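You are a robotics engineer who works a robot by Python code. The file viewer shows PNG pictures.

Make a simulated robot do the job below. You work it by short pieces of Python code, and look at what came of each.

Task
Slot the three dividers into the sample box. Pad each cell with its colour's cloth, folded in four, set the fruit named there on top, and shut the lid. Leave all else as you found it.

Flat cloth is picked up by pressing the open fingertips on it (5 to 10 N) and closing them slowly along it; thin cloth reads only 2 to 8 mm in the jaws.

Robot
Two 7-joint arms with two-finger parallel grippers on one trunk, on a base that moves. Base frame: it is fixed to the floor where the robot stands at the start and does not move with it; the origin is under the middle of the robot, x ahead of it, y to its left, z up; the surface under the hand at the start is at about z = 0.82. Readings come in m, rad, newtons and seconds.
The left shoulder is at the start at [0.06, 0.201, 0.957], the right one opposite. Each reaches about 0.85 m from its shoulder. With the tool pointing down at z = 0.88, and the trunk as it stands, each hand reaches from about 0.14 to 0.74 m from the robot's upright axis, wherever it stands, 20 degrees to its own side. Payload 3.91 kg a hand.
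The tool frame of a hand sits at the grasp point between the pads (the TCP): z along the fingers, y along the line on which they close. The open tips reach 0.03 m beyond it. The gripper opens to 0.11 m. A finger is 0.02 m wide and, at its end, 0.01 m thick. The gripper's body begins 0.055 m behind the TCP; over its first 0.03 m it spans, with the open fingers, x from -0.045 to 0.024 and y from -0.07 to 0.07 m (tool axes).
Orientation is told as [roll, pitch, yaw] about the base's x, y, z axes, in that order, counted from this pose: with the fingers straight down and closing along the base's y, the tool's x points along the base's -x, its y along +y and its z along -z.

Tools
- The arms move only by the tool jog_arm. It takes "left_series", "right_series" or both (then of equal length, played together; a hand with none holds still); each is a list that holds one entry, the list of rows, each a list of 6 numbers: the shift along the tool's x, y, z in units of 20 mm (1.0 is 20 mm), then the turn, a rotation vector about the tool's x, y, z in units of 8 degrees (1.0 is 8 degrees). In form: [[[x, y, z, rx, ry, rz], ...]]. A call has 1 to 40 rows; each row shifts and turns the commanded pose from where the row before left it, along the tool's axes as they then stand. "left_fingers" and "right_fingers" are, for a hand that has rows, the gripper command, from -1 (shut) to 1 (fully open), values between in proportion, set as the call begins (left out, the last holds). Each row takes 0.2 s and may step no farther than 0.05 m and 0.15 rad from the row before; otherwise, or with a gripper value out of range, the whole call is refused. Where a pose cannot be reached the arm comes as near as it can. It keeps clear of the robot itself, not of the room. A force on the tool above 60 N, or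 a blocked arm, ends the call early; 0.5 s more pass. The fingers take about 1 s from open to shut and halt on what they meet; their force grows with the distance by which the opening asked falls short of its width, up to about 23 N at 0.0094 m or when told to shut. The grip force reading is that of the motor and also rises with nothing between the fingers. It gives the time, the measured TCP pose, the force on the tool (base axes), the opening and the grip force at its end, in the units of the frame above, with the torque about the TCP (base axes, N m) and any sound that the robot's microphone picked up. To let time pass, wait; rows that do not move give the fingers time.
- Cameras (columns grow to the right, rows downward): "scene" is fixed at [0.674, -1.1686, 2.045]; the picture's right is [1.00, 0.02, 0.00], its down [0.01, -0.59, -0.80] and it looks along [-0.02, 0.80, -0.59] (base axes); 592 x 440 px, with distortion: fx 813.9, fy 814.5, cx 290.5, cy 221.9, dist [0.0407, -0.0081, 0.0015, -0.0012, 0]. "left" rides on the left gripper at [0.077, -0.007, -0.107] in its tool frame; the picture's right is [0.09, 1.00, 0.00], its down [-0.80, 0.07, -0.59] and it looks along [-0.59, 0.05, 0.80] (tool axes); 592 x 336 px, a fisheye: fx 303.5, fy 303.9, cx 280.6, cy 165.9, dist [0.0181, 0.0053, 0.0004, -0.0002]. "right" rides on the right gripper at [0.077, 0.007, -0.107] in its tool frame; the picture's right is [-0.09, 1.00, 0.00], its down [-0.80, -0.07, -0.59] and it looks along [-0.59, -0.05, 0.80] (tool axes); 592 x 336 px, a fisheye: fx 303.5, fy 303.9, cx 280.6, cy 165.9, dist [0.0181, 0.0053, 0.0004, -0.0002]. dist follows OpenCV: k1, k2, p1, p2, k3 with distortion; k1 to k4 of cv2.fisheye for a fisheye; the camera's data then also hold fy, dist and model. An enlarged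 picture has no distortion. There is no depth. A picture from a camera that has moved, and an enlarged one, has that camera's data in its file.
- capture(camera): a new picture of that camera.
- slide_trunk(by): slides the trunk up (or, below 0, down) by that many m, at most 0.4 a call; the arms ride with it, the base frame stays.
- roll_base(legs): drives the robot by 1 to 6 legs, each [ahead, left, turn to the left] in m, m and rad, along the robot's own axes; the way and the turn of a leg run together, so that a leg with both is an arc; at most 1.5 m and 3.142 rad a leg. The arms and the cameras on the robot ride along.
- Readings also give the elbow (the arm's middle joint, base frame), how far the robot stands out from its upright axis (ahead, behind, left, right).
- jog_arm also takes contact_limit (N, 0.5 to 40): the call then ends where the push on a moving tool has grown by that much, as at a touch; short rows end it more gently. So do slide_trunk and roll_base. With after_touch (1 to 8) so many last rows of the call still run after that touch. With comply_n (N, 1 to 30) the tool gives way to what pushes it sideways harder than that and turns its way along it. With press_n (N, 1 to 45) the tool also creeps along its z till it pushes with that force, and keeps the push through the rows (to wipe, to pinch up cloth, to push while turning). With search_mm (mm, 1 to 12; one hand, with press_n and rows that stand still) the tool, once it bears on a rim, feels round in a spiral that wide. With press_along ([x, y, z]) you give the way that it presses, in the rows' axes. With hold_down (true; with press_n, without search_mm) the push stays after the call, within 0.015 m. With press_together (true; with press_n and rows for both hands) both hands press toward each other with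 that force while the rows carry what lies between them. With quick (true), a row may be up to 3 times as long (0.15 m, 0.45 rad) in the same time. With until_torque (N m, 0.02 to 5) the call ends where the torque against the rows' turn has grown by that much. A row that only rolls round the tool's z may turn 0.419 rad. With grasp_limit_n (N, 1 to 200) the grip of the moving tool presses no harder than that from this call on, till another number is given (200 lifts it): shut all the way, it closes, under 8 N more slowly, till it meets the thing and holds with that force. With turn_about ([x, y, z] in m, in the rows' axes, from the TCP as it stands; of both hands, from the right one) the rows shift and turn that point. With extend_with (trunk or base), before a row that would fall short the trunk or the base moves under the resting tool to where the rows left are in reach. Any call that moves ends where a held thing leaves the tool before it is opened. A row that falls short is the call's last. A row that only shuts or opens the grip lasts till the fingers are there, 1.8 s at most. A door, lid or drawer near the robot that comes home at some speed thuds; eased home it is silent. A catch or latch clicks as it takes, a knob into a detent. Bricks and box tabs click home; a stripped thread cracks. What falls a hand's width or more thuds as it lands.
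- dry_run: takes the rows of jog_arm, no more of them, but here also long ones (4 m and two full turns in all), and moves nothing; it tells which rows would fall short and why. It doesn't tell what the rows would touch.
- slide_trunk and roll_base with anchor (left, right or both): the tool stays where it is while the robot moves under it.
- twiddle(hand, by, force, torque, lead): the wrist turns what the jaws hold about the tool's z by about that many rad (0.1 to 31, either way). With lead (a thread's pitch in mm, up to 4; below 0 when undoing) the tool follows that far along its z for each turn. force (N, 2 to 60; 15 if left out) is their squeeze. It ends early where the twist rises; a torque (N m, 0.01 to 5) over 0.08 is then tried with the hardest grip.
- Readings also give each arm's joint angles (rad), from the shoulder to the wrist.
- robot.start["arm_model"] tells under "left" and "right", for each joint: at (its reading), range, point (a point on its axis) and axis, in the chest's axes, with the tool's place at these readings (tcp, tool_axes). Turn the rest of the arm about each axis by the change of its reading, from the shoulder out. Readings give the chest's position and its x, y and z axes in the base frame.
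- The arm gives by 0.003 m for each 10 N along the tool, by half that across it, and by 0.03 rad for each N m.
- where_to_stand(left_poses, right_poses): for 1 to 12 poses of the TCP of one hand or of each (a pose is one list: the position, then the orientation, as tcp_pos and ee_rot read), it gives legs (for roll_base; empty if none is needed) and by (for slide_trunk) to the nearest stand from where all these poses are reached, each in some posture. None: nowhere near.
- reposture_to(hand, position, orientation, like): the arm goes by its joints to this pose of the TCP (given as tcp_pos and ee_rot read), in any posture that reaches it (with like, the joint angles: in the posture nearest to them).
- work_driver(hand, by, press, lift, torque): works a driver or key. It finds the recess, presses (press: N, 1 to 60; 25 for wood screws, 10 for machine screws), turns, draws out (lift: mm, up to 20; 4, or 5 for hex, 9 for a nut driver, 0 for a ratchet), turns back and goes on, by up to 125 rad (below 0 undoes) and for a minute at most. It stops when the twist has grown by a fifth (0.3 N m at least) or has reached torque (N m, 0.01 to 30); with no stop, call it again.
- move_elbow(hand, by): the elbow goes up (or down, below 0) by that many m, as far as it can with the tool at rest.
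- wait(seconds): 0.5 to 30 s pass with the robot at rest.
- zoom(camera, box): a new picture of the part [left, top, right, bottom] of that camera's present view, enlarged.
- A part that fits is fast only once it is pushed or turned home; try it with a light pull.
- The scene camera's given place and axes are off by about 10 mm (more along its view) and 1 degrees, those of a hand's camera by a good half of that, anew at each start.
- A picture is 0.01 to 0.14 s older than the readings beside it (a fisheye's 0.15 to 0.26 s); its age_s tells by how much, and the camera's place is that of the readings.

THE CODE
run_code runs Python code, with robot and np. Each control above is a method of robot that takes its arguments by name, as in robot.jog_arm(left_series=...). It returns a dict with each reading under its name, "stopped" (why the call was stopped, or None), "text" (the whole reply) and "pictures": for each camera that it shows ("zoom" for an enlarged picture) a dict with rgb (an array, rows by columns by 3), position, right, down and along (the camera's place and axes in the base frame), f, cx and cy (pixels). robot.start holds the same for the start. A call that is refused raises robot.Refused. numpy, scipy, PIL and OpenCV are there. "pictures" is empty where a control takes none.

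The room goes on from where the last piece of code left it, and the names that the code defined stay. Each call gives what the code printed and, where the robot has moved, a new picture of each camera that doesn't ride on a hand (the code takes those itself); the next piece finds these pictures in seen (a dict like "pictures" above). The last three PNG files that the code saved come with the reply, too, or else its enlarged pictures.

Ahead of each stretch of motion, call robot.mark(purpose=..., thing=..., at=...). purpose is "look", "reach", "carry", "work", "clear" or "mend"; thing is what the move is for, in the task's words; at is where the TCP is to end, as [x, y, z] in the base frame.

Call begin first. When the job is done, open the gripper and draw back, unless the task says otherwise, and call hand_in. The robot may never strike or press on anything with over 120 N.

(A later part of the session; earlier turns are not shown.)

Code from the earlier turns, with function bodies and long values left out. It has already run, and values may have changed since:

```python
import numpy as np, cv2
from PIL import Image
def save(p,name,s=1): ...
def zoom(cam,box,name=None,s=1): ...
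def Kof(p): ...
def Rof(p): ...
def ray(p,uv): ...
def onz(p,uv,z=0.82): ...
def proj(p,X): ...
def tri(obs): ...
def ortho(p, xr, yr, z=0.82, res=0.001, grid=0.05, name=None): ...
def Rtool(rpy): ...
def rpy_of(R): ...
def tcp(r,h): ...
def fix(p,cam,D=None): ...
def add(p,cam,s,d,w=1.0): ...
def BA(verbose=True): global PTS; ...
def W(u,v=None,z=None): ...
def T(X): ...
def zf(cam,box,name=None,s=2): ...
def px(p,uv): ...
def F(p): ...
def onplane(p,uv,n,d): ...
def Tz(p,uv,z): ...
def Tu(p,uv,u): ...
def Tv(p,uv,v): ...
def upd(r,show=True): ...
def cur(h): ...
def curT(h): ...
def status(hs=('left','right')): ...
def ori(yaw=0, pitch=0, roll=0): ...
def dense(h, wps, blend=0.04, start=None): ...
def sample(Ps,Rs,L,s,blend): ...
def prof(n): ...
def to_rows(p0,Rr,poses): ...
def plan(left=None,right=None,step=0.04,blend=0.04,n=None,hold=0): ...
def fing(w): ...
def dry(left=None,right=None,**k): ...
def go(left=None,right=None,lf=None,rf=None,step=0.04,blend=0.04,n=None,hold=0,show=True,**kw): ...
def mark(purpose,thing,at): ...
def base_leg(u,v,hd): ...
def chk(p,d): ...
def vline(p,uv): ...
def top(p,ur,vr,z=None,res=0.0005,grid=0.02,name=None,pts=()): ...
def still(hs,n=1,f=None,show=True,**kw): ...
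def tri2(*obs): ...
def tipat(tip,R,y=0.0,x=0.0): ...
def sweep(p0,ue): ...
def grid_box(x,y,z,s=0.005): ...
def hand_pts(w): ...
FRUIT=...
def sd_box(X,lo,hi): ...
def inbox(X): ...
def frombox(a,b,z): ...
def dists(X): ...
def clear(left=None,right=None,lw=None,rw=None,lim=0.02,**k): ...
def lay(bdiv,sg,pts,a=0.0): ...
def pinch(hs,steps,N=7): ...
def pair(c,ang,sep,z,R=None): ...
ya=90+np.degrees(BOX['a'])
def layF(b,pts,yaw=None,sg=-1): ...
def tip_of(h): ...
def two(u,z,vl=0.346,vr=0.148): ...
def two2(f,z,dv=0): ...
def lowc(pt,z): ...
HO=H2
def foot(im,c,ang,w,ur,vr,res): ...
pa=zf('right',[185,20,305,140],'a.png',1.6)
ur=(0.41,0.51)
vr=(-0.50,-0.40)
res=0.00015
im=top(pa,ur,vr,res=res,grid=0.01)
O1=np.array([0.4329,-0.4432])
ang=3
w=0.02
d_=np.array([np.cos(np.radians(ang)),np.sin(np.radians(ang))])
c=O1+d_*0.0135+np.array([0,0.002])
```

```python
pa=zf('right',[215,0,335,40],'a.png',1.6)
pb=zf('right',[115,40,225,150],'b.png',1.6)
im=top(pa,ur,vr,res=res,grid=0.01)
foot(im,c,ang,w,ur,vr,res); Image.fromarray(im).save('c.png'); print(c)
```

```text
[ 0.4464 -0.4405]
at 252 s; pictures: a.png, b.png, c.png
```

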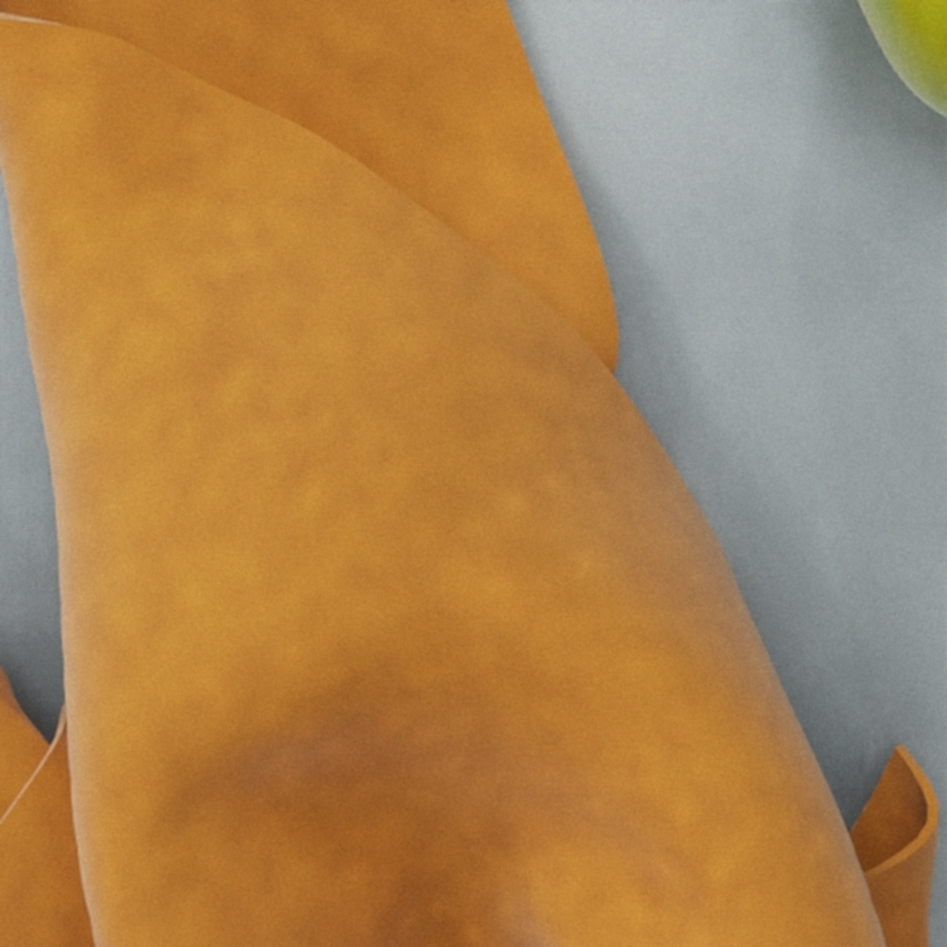

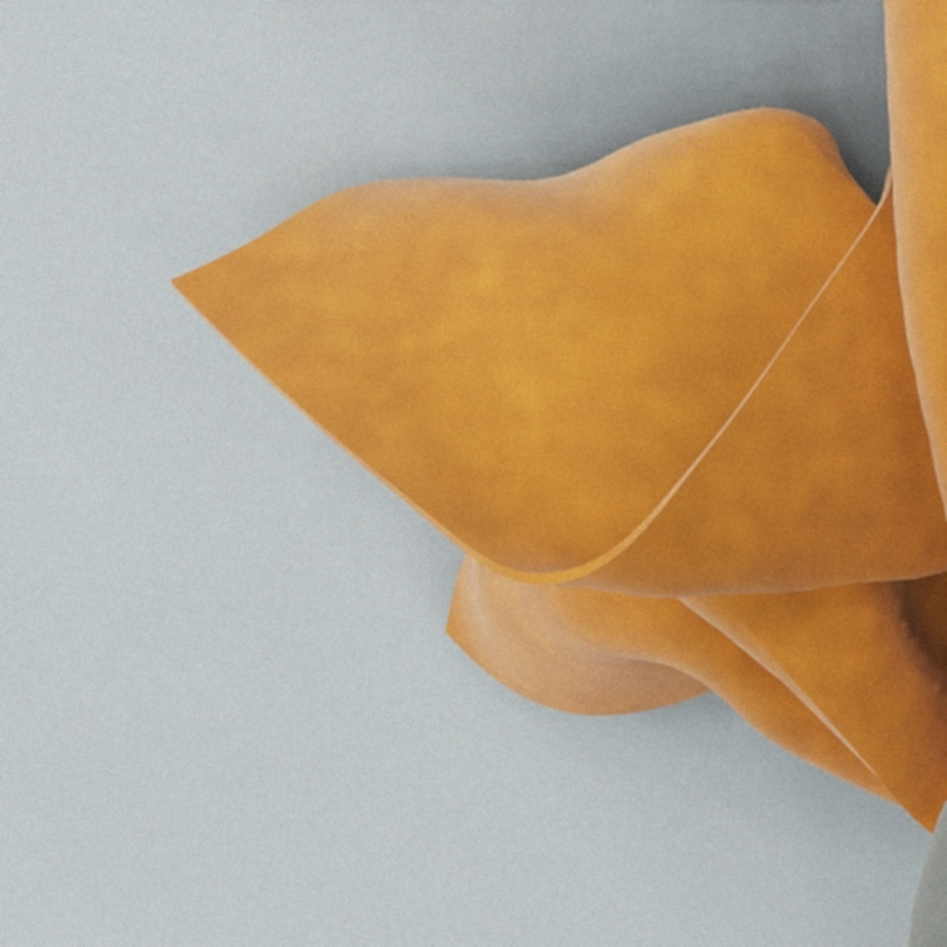

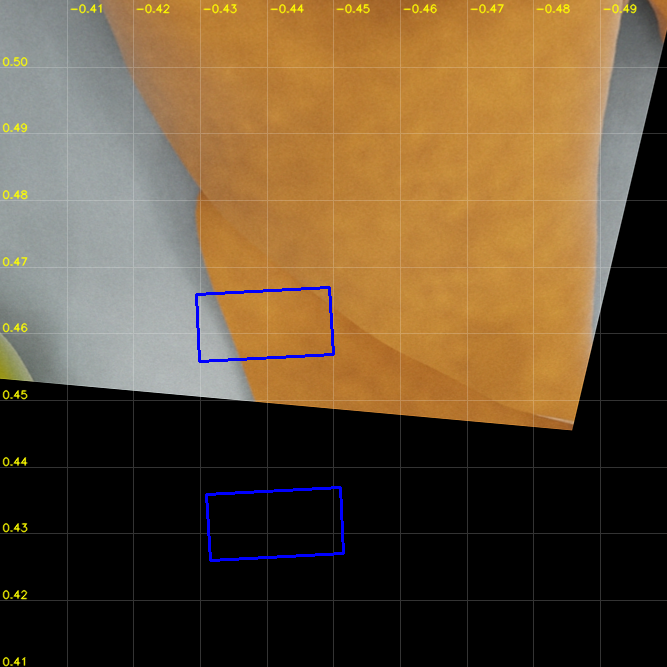

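```python
p=zf('right',[0,0,592,336],None,1.6)
for uv in [(60,614),(200,609)]: print('back',Tu(p,uv,1.02))
for uv in [(195,228),(280,385),(360,530)]: print('table edge',Tz(p,uv,0.82))
for z in (0.85,0.88,0.91):
    print(z,[Tz(p,uv,z).round(3) for uv in [(110,147),(200,300),(330,520)]])
O2=np.array([0.5133,-0.5783]); da=82
c=O2+0.019*np.array([np.cos(np.radians(da)),np.sin(np.radians(da))])
R=ori(da-90)
wp=[((c[0],c[1],0.91),R),((c[0],c[1],0.856),R)]
clear(right=wp,rw=0.03,lim=0.05); print(dry(right=wp))
```

```text
back [ 1.02   -1.6357  0.8029]
back [ 1.02   -1.2168  0.808 ]
table edge [ 0.3802 -0.6488  0.82  ]
table edge [ 0.4976 -0.6537  0.82  ]
table edge [ 0.7392 -0.6612  0.82  ]
0.85 [array([ 0.353, -0.647,  0.85 ]), array([ 0.425, -0.652,  0.85 ]), array([ 0.679, -0.67 ,  0.85 ])]
0.88 [array([ 0.367, -0.619,  0.88 ]), array([ 0.429, -0.623,  0.88 ]), array([ 0.649, -0.639,  0.88 ])]
0.91 [array([ 0.38 , -0.591,  0.91 ]), array([ 0.433, -0.595,  0.91 ]), array([ 0.619, -0.608,  0.91 ])]
right {'table': (0.006, 0.97)}
hand-hand 0.564
7 rows: every row is in reach
None
at 252 s; pictures: scene, 334_zoom.png
```

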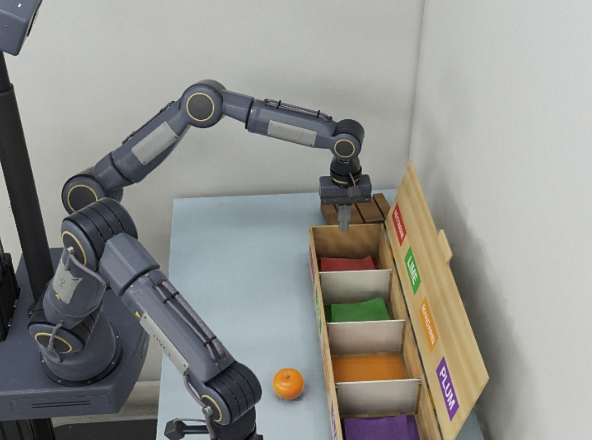

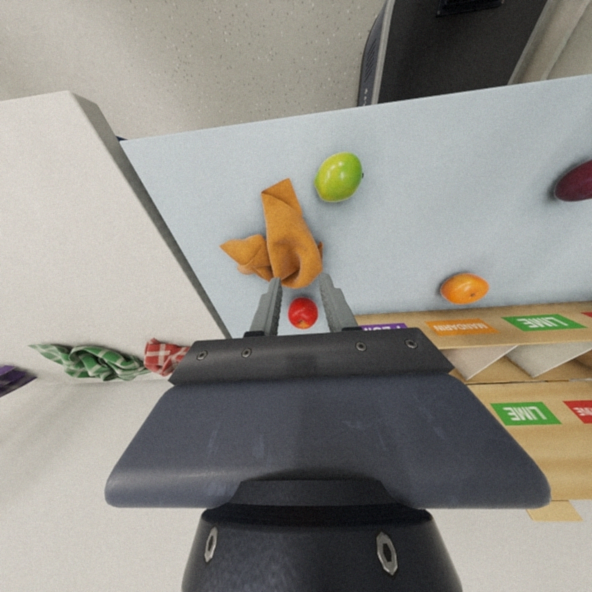

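```python
mark('reach','orange cloth',(c[0],c[1],0.852))
wp=[((c[0],c[1],0.905),R),((c[0],c[1],0.855),R)]
go(right=wp,rf=0.03,step=0.03)
still(['right'],3,press_n=7)
p=zf('right',[200,40,380,220],'a.png',1.6)
```

```text
t 254.2 stopped None | base u,v,hd [0.1622 0.1113] -0.2 chest z 1.0348
  left T [0.7899 0.2393 0.9851] rpy [-0.1 -0.2 89.3] F [ 0.1 -0.2 -0.1] open 0.0 gf 18.0 elb [0.49 0.32 1.24] q [-0.22  0.94 -0.03  0.89 -0.33  1.4   1.84]
  right T [ 0.5168 -0.5596  0.8548] rpy [ 0.   0.1 -8.1] F [-0.1  0.2  1.1] open 0.03 gf 0.0 elb [ 0.4  -0.31  1.22] q [ 0.7   0.74 -0.52  1.12  0.19  1.04 -0.98]
   ["right joints allow a turn about the tool's z of: [4.363, -2.269]"]
t 255.1 stopped None | base u,v,hd [0.1622 0.1113] -0.2 chest z 1.0349
  left T [0.7897 0.2395 0.985 ] rpy [-0.1 -0.2 89.3] F [ 0.1 -0.1 -0.2] open 0.0 gf 18.1 elb [0.49 0.32 1.24] q [-0.22  0.94 -0.03  0.88 -0.33  1.4   1.84]
  right T [ 0.5169 -0.5597  0.8534] rpy [ 0.1  0.  -8. ] F [-0.8  1.5  7.4] open 0.03 gf 0.3 elb [ 0.4  -0.32  1.22] q [ 0.71  0.74 -0.51  1.12  0.2   1.04 -0.98]
   ["right joints allow a turn about the tool's z of: [4.363, -2.269]"]
at 255 s; pictures: scene, a.png
```

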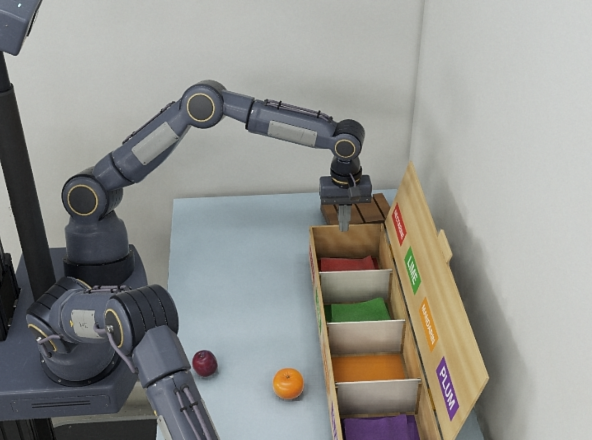

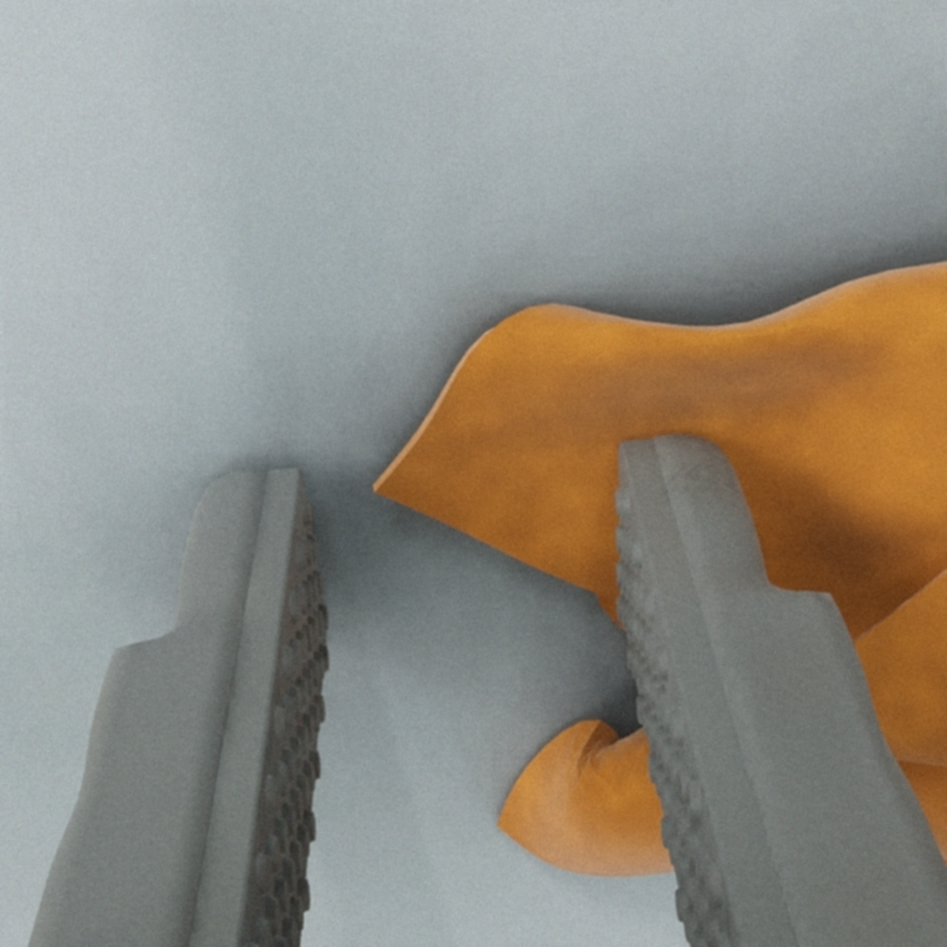

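```python
print(tri2((p,(375,489)),(pb,(173,280))))
print(Tz(p,(375,489),0.822),Tz(p,(375,489),0.83),Tz(p,(375,489),0.84))
print(Tz(p,(298,468),0.8234),Tz(p,(620,443),0.8234))
```

```text
(array([ 0.5058, -0.5681,  0.838 ]), [0.0037, 0.0037])
[ 0.5108 -0.5684  0.822 ] [ 0.5065 -0.5671  0.83  ] [ 0.5012 -0.5655  0.84  ]
[ 0.506  -0.575   0.8234] [ 0.5106 -0.5433  0.8234]
at 255 s; pictures: none, as the robot has not moved
```

```python
mark('work','orange cloth',(c[0],c[1],0.852))
still(['right'],1,f=0.018,press_n=7,show=False)
still(['right'],1,f=0.0,press_n=7)
p=zf('right',[200,40,380,220],'a.png',1.6)
```

```text
t 261.0 stopped None | base u,v,hd [0.1622 0.1113] -0.2 chest z 1.0348
  left T [0.7898 0.2396 0.9851] rpy [-0.1 -0.2 89.3] F [ 0.2 -0.2 -0.2] open 0.0 gf 18.2 elb [0.49 0.32 1.24] q [-0.22  0.94 -0.03  0.88 -0.33  1.4   1.84]
  right T [ 0.5173 -0.5587  0.8533] rpy [ 0.2 -0.1 -7.8] F [0.2 1.5 6.8] open 0.002 gf 9.6 elb [ 0.4  -0.32  1.22] q [ 0.71  0.74 -0.51  1.12  0.2   1.04 -0.99]
   ["right joints allow a turn about the tool's z of: [4.363, -2.269]"]
at 261 s; pictures: scene, a.png
```

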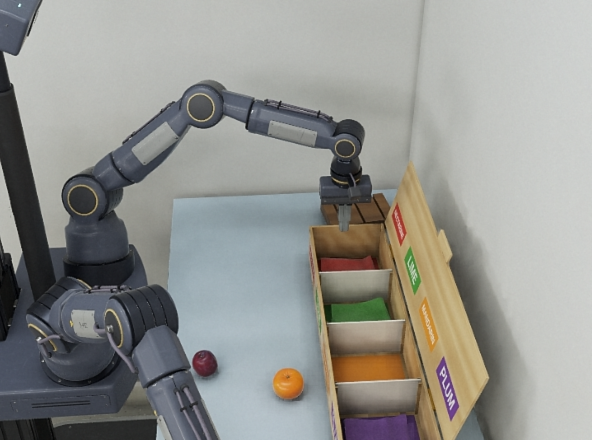

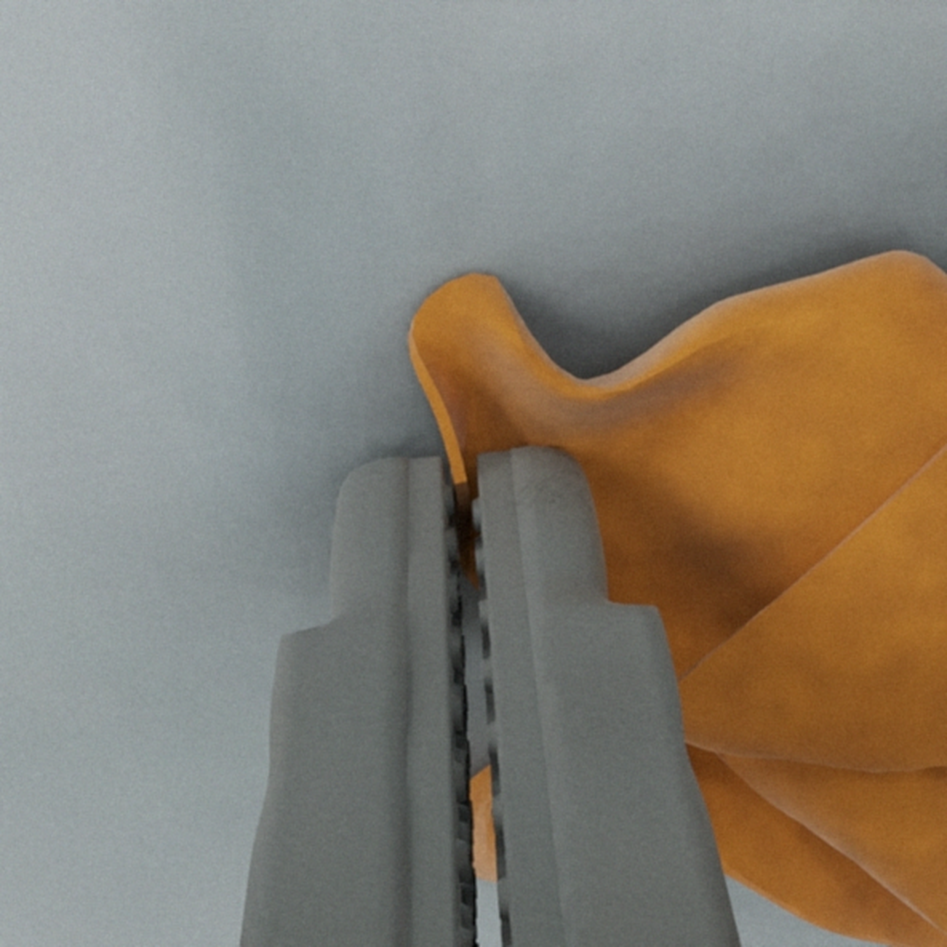

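```python
wr=[((0.52,-0.545,0.98),R),((0.525,-0.47,1.19),ori(10)),((0.54,-0.25,1.23),ori(45)),((0.55,0.10,1.22),ori(90))]
wl=[((0.76,0.25,1.03),ori(90)),((0.62,0.30,1.03),ori(90,-45)),((0.55,0.29,0.985),ori(90,-70))]
clear(left=wl,right=wr,lw=0.05,rw=0.002,lim=0.05); dry(left=wl,right=wr,step=0.035)
```

```text
left {'front': (0.048, 0.0)}
right {'table': (0.0053, 0.0)}
hand-hand 0.248
29 rows: every row is in reach
at 261 s; pictures: scene
```

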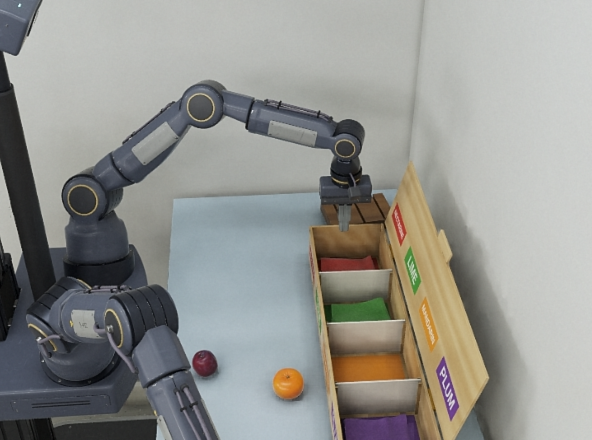

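```python
wl[-1]=((0.55,0.28,0.985),ori(90,-70))
mark('work','orange cloth',(0.55,0.10,1.22))
go(left=wl,right=wr,lf=0.05,step=0.035)
pl=zf('left',[130,0,430,300],'l.png',1.6)
pr=zf('right',[170,20,410,260],'r.png',1.6)
ps=zf('scene',[170,80,330,300],'s.png',2)
```

```text
t 268.0 stopped None | base u,v,hd [0.1622 0.1113] -0.2 chest z 1.0346
  left T [0.5501 0.2791 0.985 ] rpy [ 0.3 69.9 90.7] F [-0.1  0.1 -0.3] open 0.05 gf 0.1 elb [0.34 0.5  1.29] q [0.63 0.44 0.26 1.97 0.74 1.22 0.77]
  right T [0.5516 0.1004 1.2136] rpy [ 0.3  0.  89.6] F [-0.1 -0.2 -0.1] open 0.002 gf 9.9 elb [ 0.34 -0.12  1.35] q [-0.66  0.43  0.16  1.19 -0.31  1.79 -0.78]
   ["left joints allow a turn about the tool's z of: [5.411, -2.269]", "right joints allow a turn about the tool's z of: [4.014, -2.443]"]
at 269 s; pictures: scene, l.png, r.png, s.png
```

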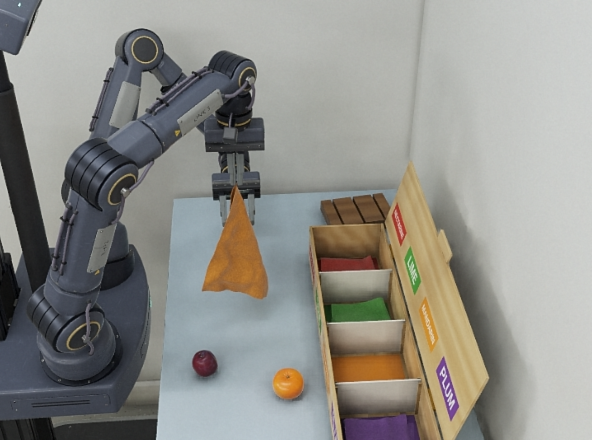

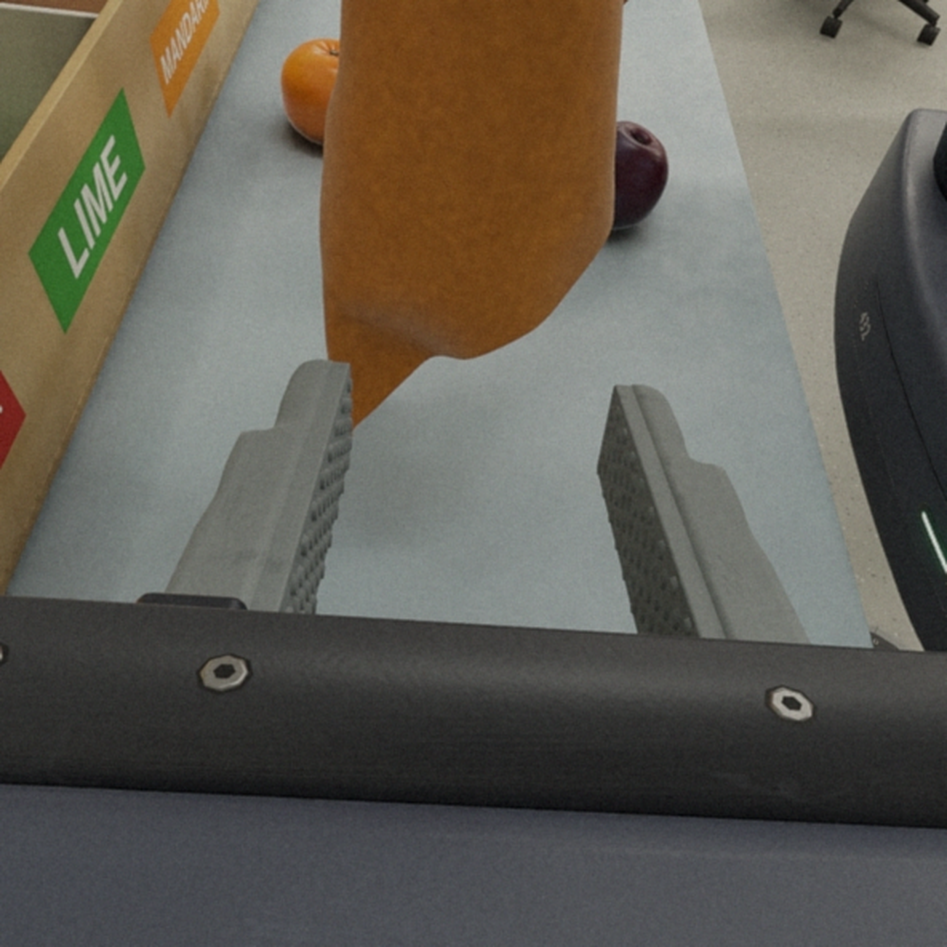

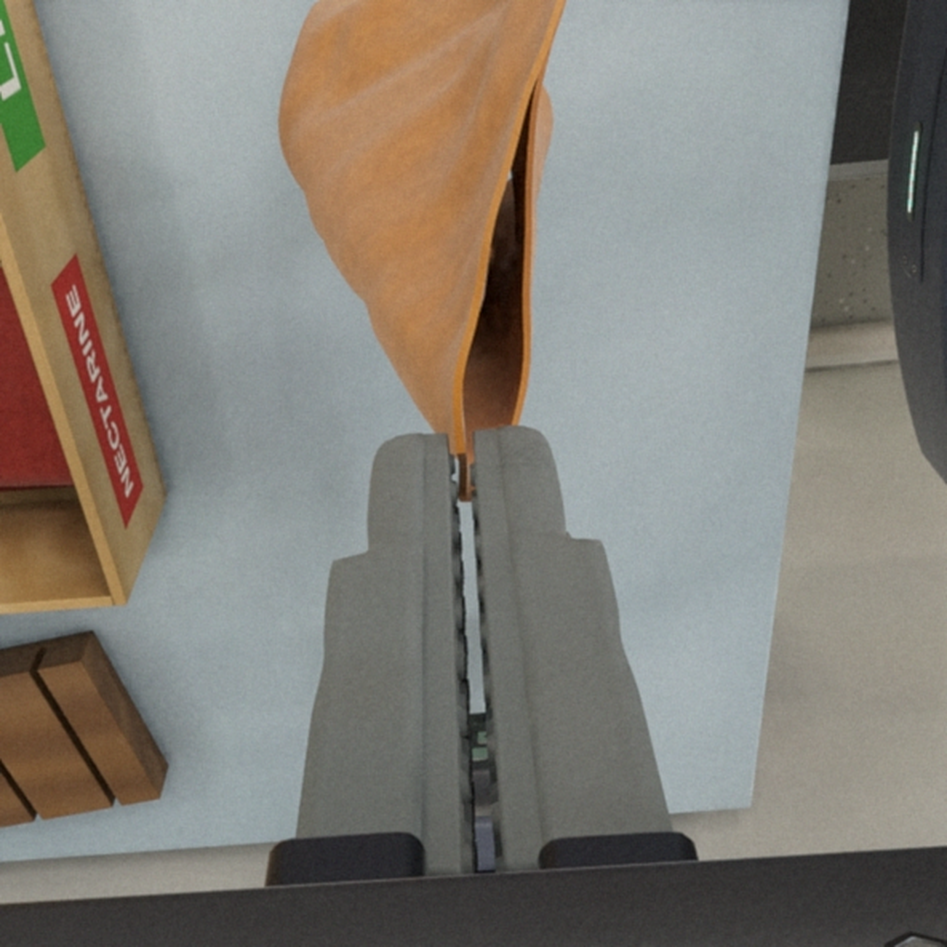

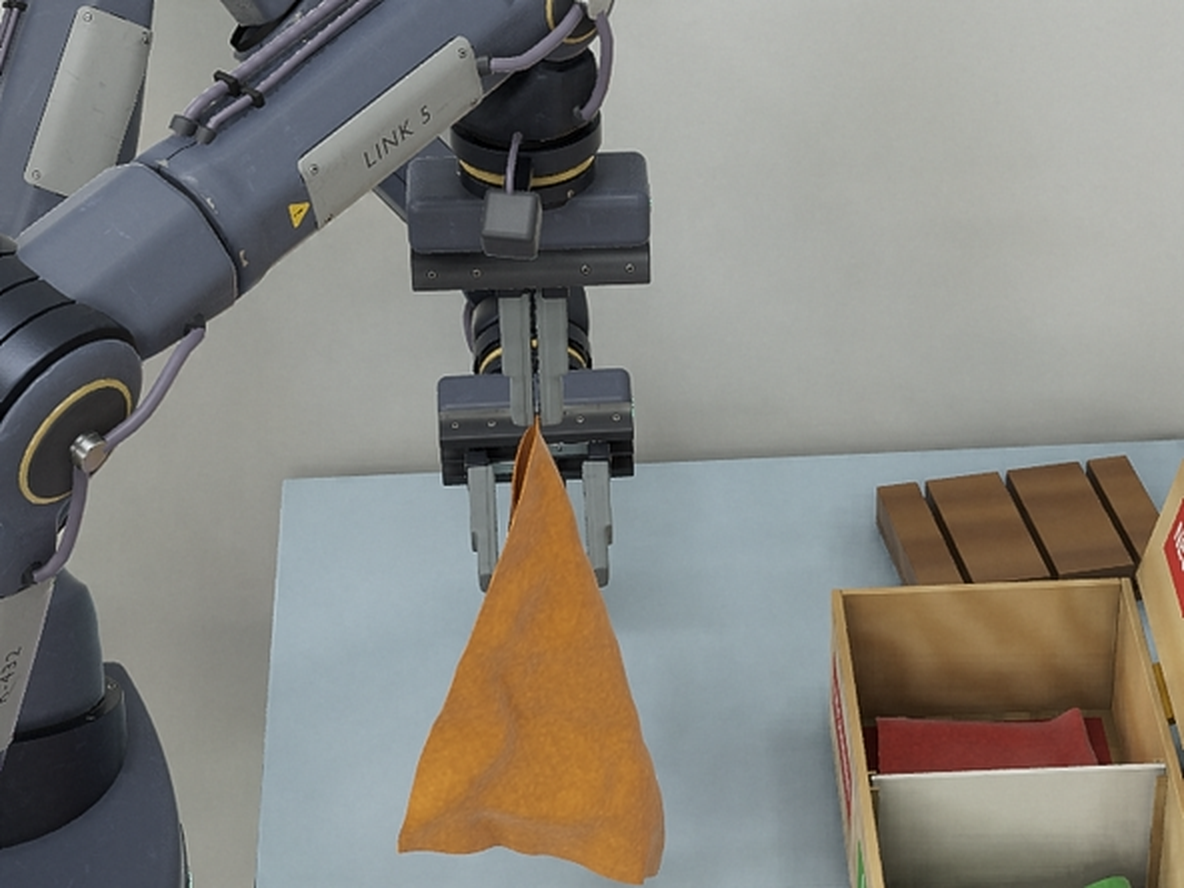

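```python
pl=zf('left',[100,0,460,120],'l.png',1.6)
pr=zf('right',[170,0,410,100],'r.png',1.6)
ps=zf('scene',[170,170,310,320],'s.png',2)
status()
```

```text
t 268.0 stopped None | base u,v,hd [0.1622 0.1113] -0.2 chest z 1.0346
  left T [0.5501 0.2791 0.985 ] rpy [ 0.3 69.9 90.7] F [-0.1  0.1 -0.3] open 0.05 gf 0.1 elb [0.34 0.5  1.29] q [0.63 0.44 0.26 1.97 0.74 1.22 0.77]
  right T [0.5516 0.1004 1.2136] rpy [ 0.3  0.  89.6] F [-0.1 -0.2 -0.1] open 0.002 gf 9.9 elb [ 0.34 -0.12  1.35] q [-0.66  0.43  0.16  1.19 -0.31  1.79 -0.78]
   ["left joints allow a turn about the tool's z of: [5.411, -2.269]", "right joints allow a turn about the tool's z of: [4.014, -2.443]"]
at 272 s; pictures: l.png, r.png, s.png
```

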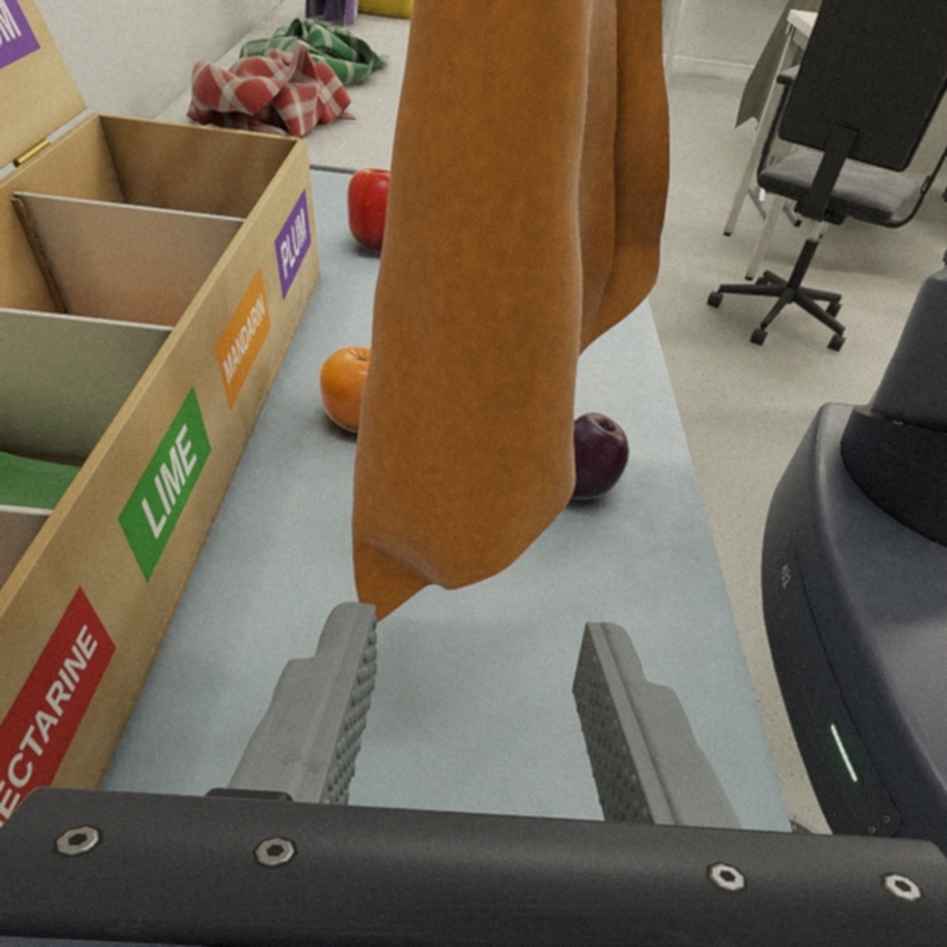

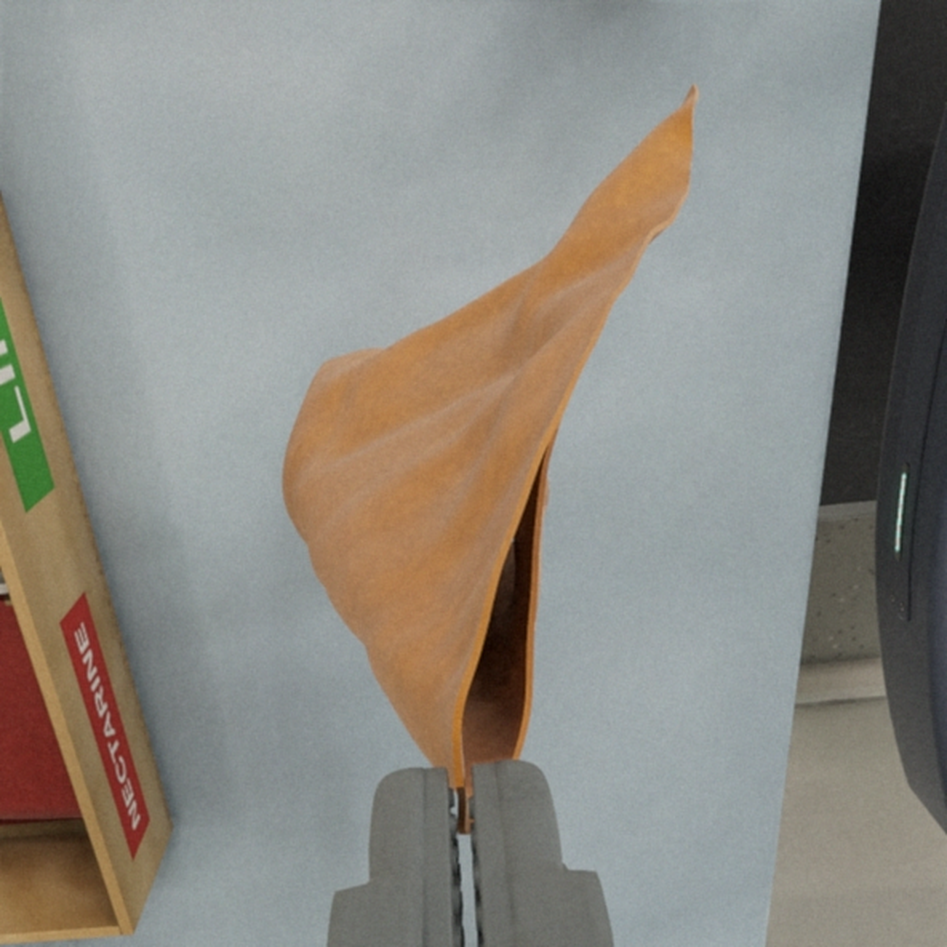

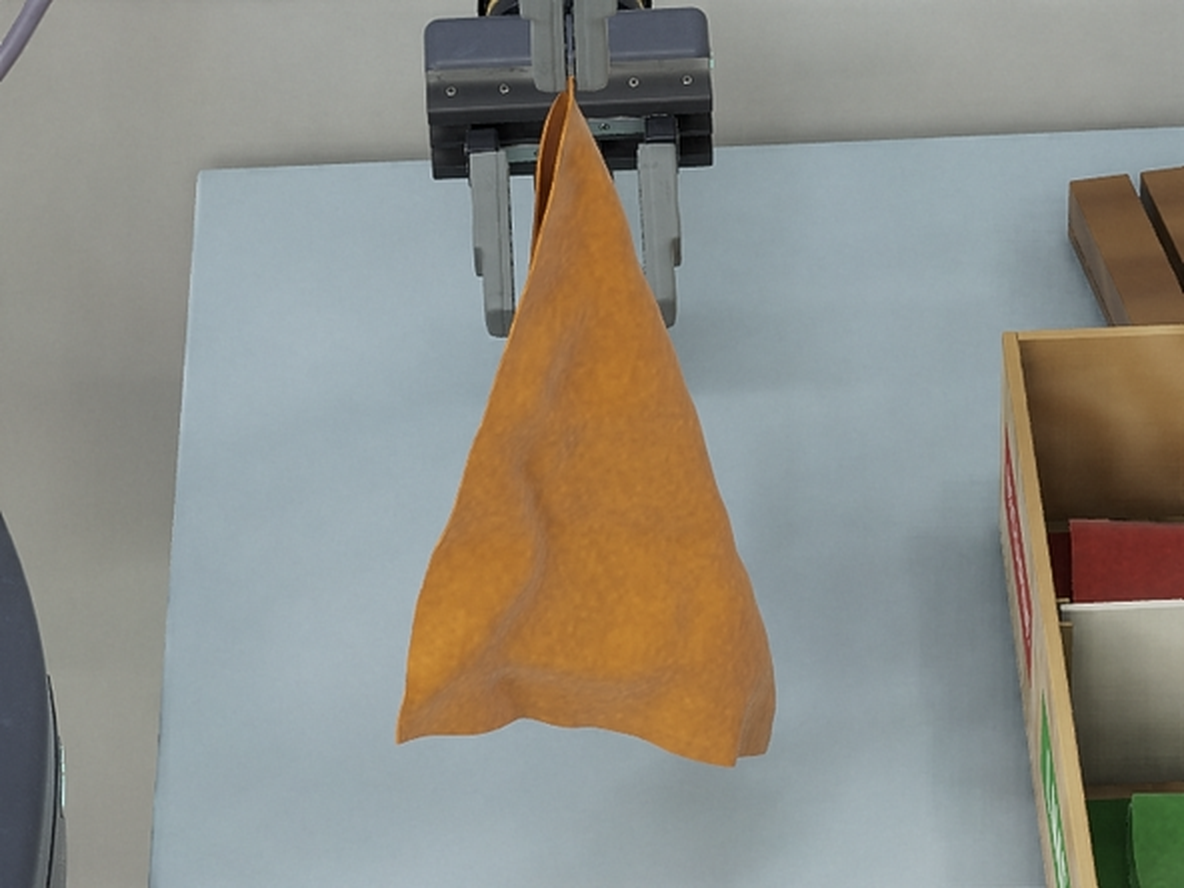

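```python
C,e=tri2((pr,(695,86)),(ps,(398,743))); print(C,e)
print(tri2((pr,(650,240)),(ps,(438,545))))
print(tri2((pr,(688,190)),(ps,(418,605))))
print(tri2((pr,(545,260)),(ps,(520,718))))
print(tri2((pr,(325,362)),(ps,(735,766))))
tp=tip_of('right'); print(tp, np.linalg.norm(C-tp))
d=C-tp; print('azimuth',np.degrees(np.arctan2(d[1],d[0])),np.hypot(d[0],d[1]))
```

```text
[0.4798 0.0121 0.973 ] [0.0027, 0.0027]
(array([0.4992, 0.0409, 1.0349]), [0.0003, 0.0003])
(array([0.4893, 0.0327, 1.0165]), [0.0024, 0.0024])
(array([0.5192, 0.0481, 0.9504]), [0.0043, 0.0043])
(array([0.5946, 0.0759, 0.8972]), [0.0048, 0.0048])
[0.5515 0.1004 1.1836] 0.23937912352778173
azimuth -129.07428725309302 0.11375825219294466
at 272 s; pictures: none, as the robot has not moved
```

```python
wr=[((0.555,0.10,1.214),ori(20)),((0.56,0.10,1.214),ori(-47))]
clear(right=wr,lim=0.05); dry(right=wr)
mark('work','orange cloth',(0.56,0.10,1.214))
go(right=wr)
pl=zf('left',[130,0,430,200],'l.png',1.6)
pr=zf('right',[170,0,410,100],'r.png',1.6)
ps=zf('scene',[170,170,310,320],'s.png',2)
```

```text
right {}
hand-hand 0.226
20 rows: every row is in reach
t 277.1 stopped None | base u,v,hd [0.1622 0.1113] -0.2 chest z 1.0347
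  left T [0.55   0.2792 0.985 ] rpy [ 0.3 69.9 90.7] F [-0.2  0.2 -0.3] open 0.05 gf 0.1 elb [0.34 0.5  1.29] q [0.63 0.44 0.26 1.97 0.74 1.22 0.77]
  right T [0.5598 0.1004 1.2141] rpy [ -0.2  -0.3 -46.9] F [-0.3  0.1  0.3] open 0.002 gf 9.9 elb [ 0.31 -0.09  1.36] q [-0.91  0.45 -0.25  1.16 -0.18  1.76  1.47]
   ["right joints allow a turn about the tool's z of: [2.269, -4.712]"]
at 278 s; pictures: scene, l.png, r.png, s.png
```

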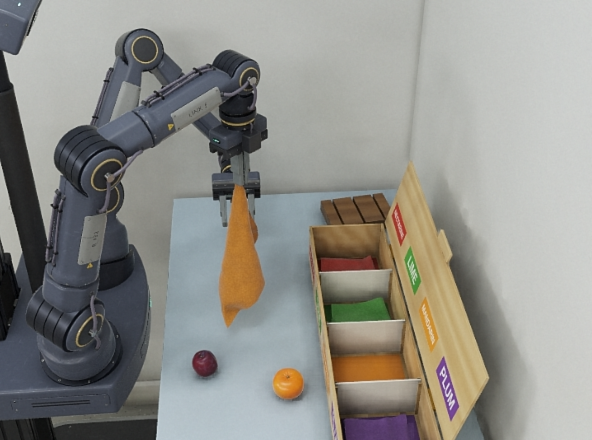

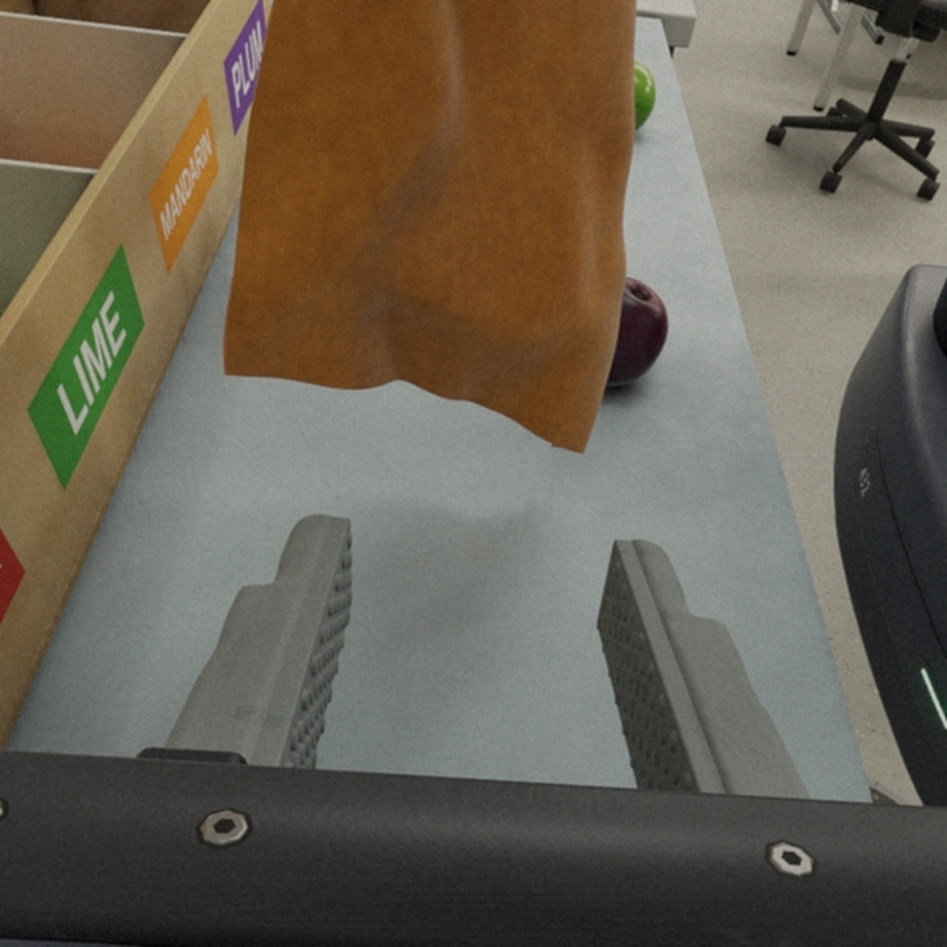

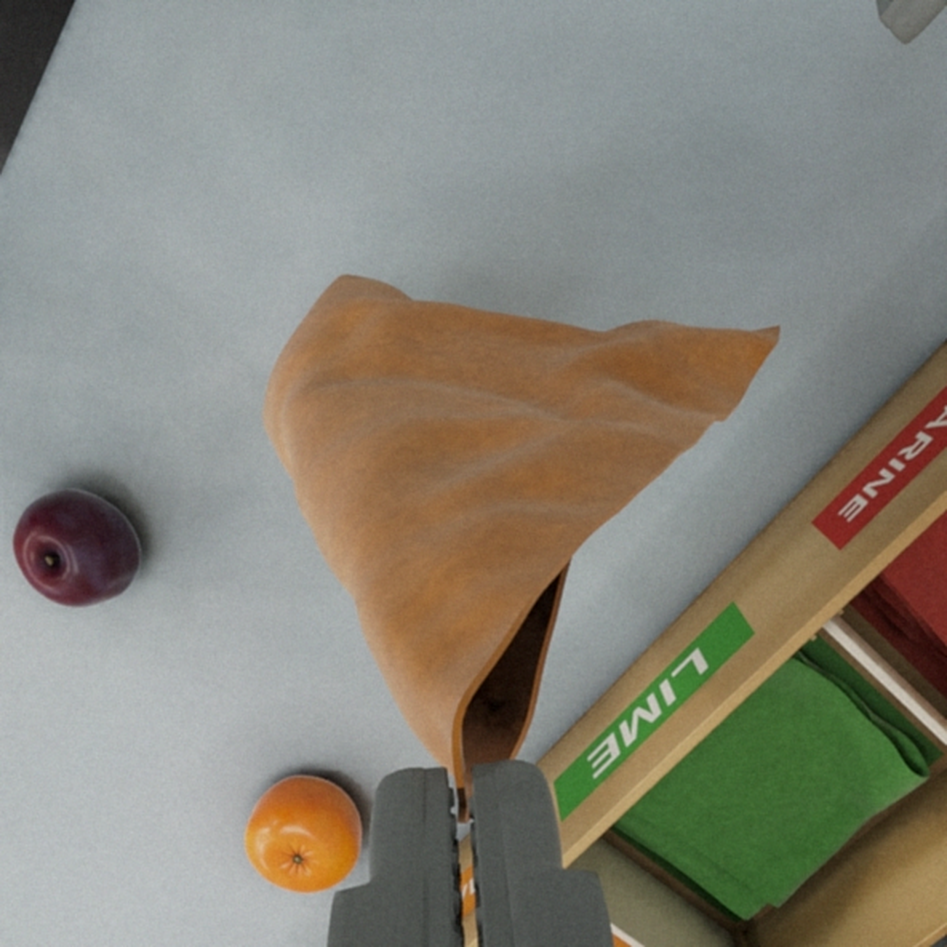

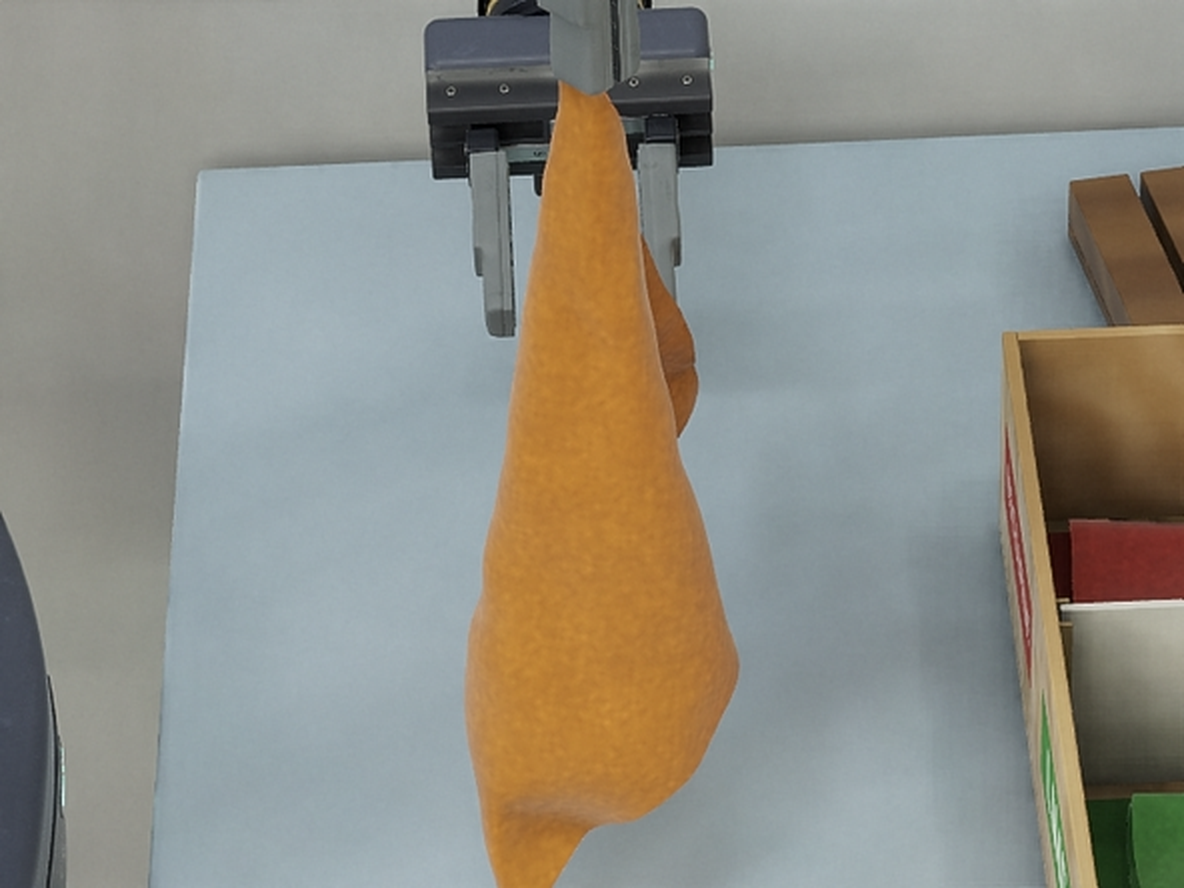

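```python
pl=zf('left',[130,0,430,200],'l.png',1.6)
pr=zf('right',[170,0,410,100],'r.png',1.6)
ps=zf('scene',[170,180,310,330],'s.png',2)
```

```text
at 281 s; pictures: l.png, r.png, s.png
```

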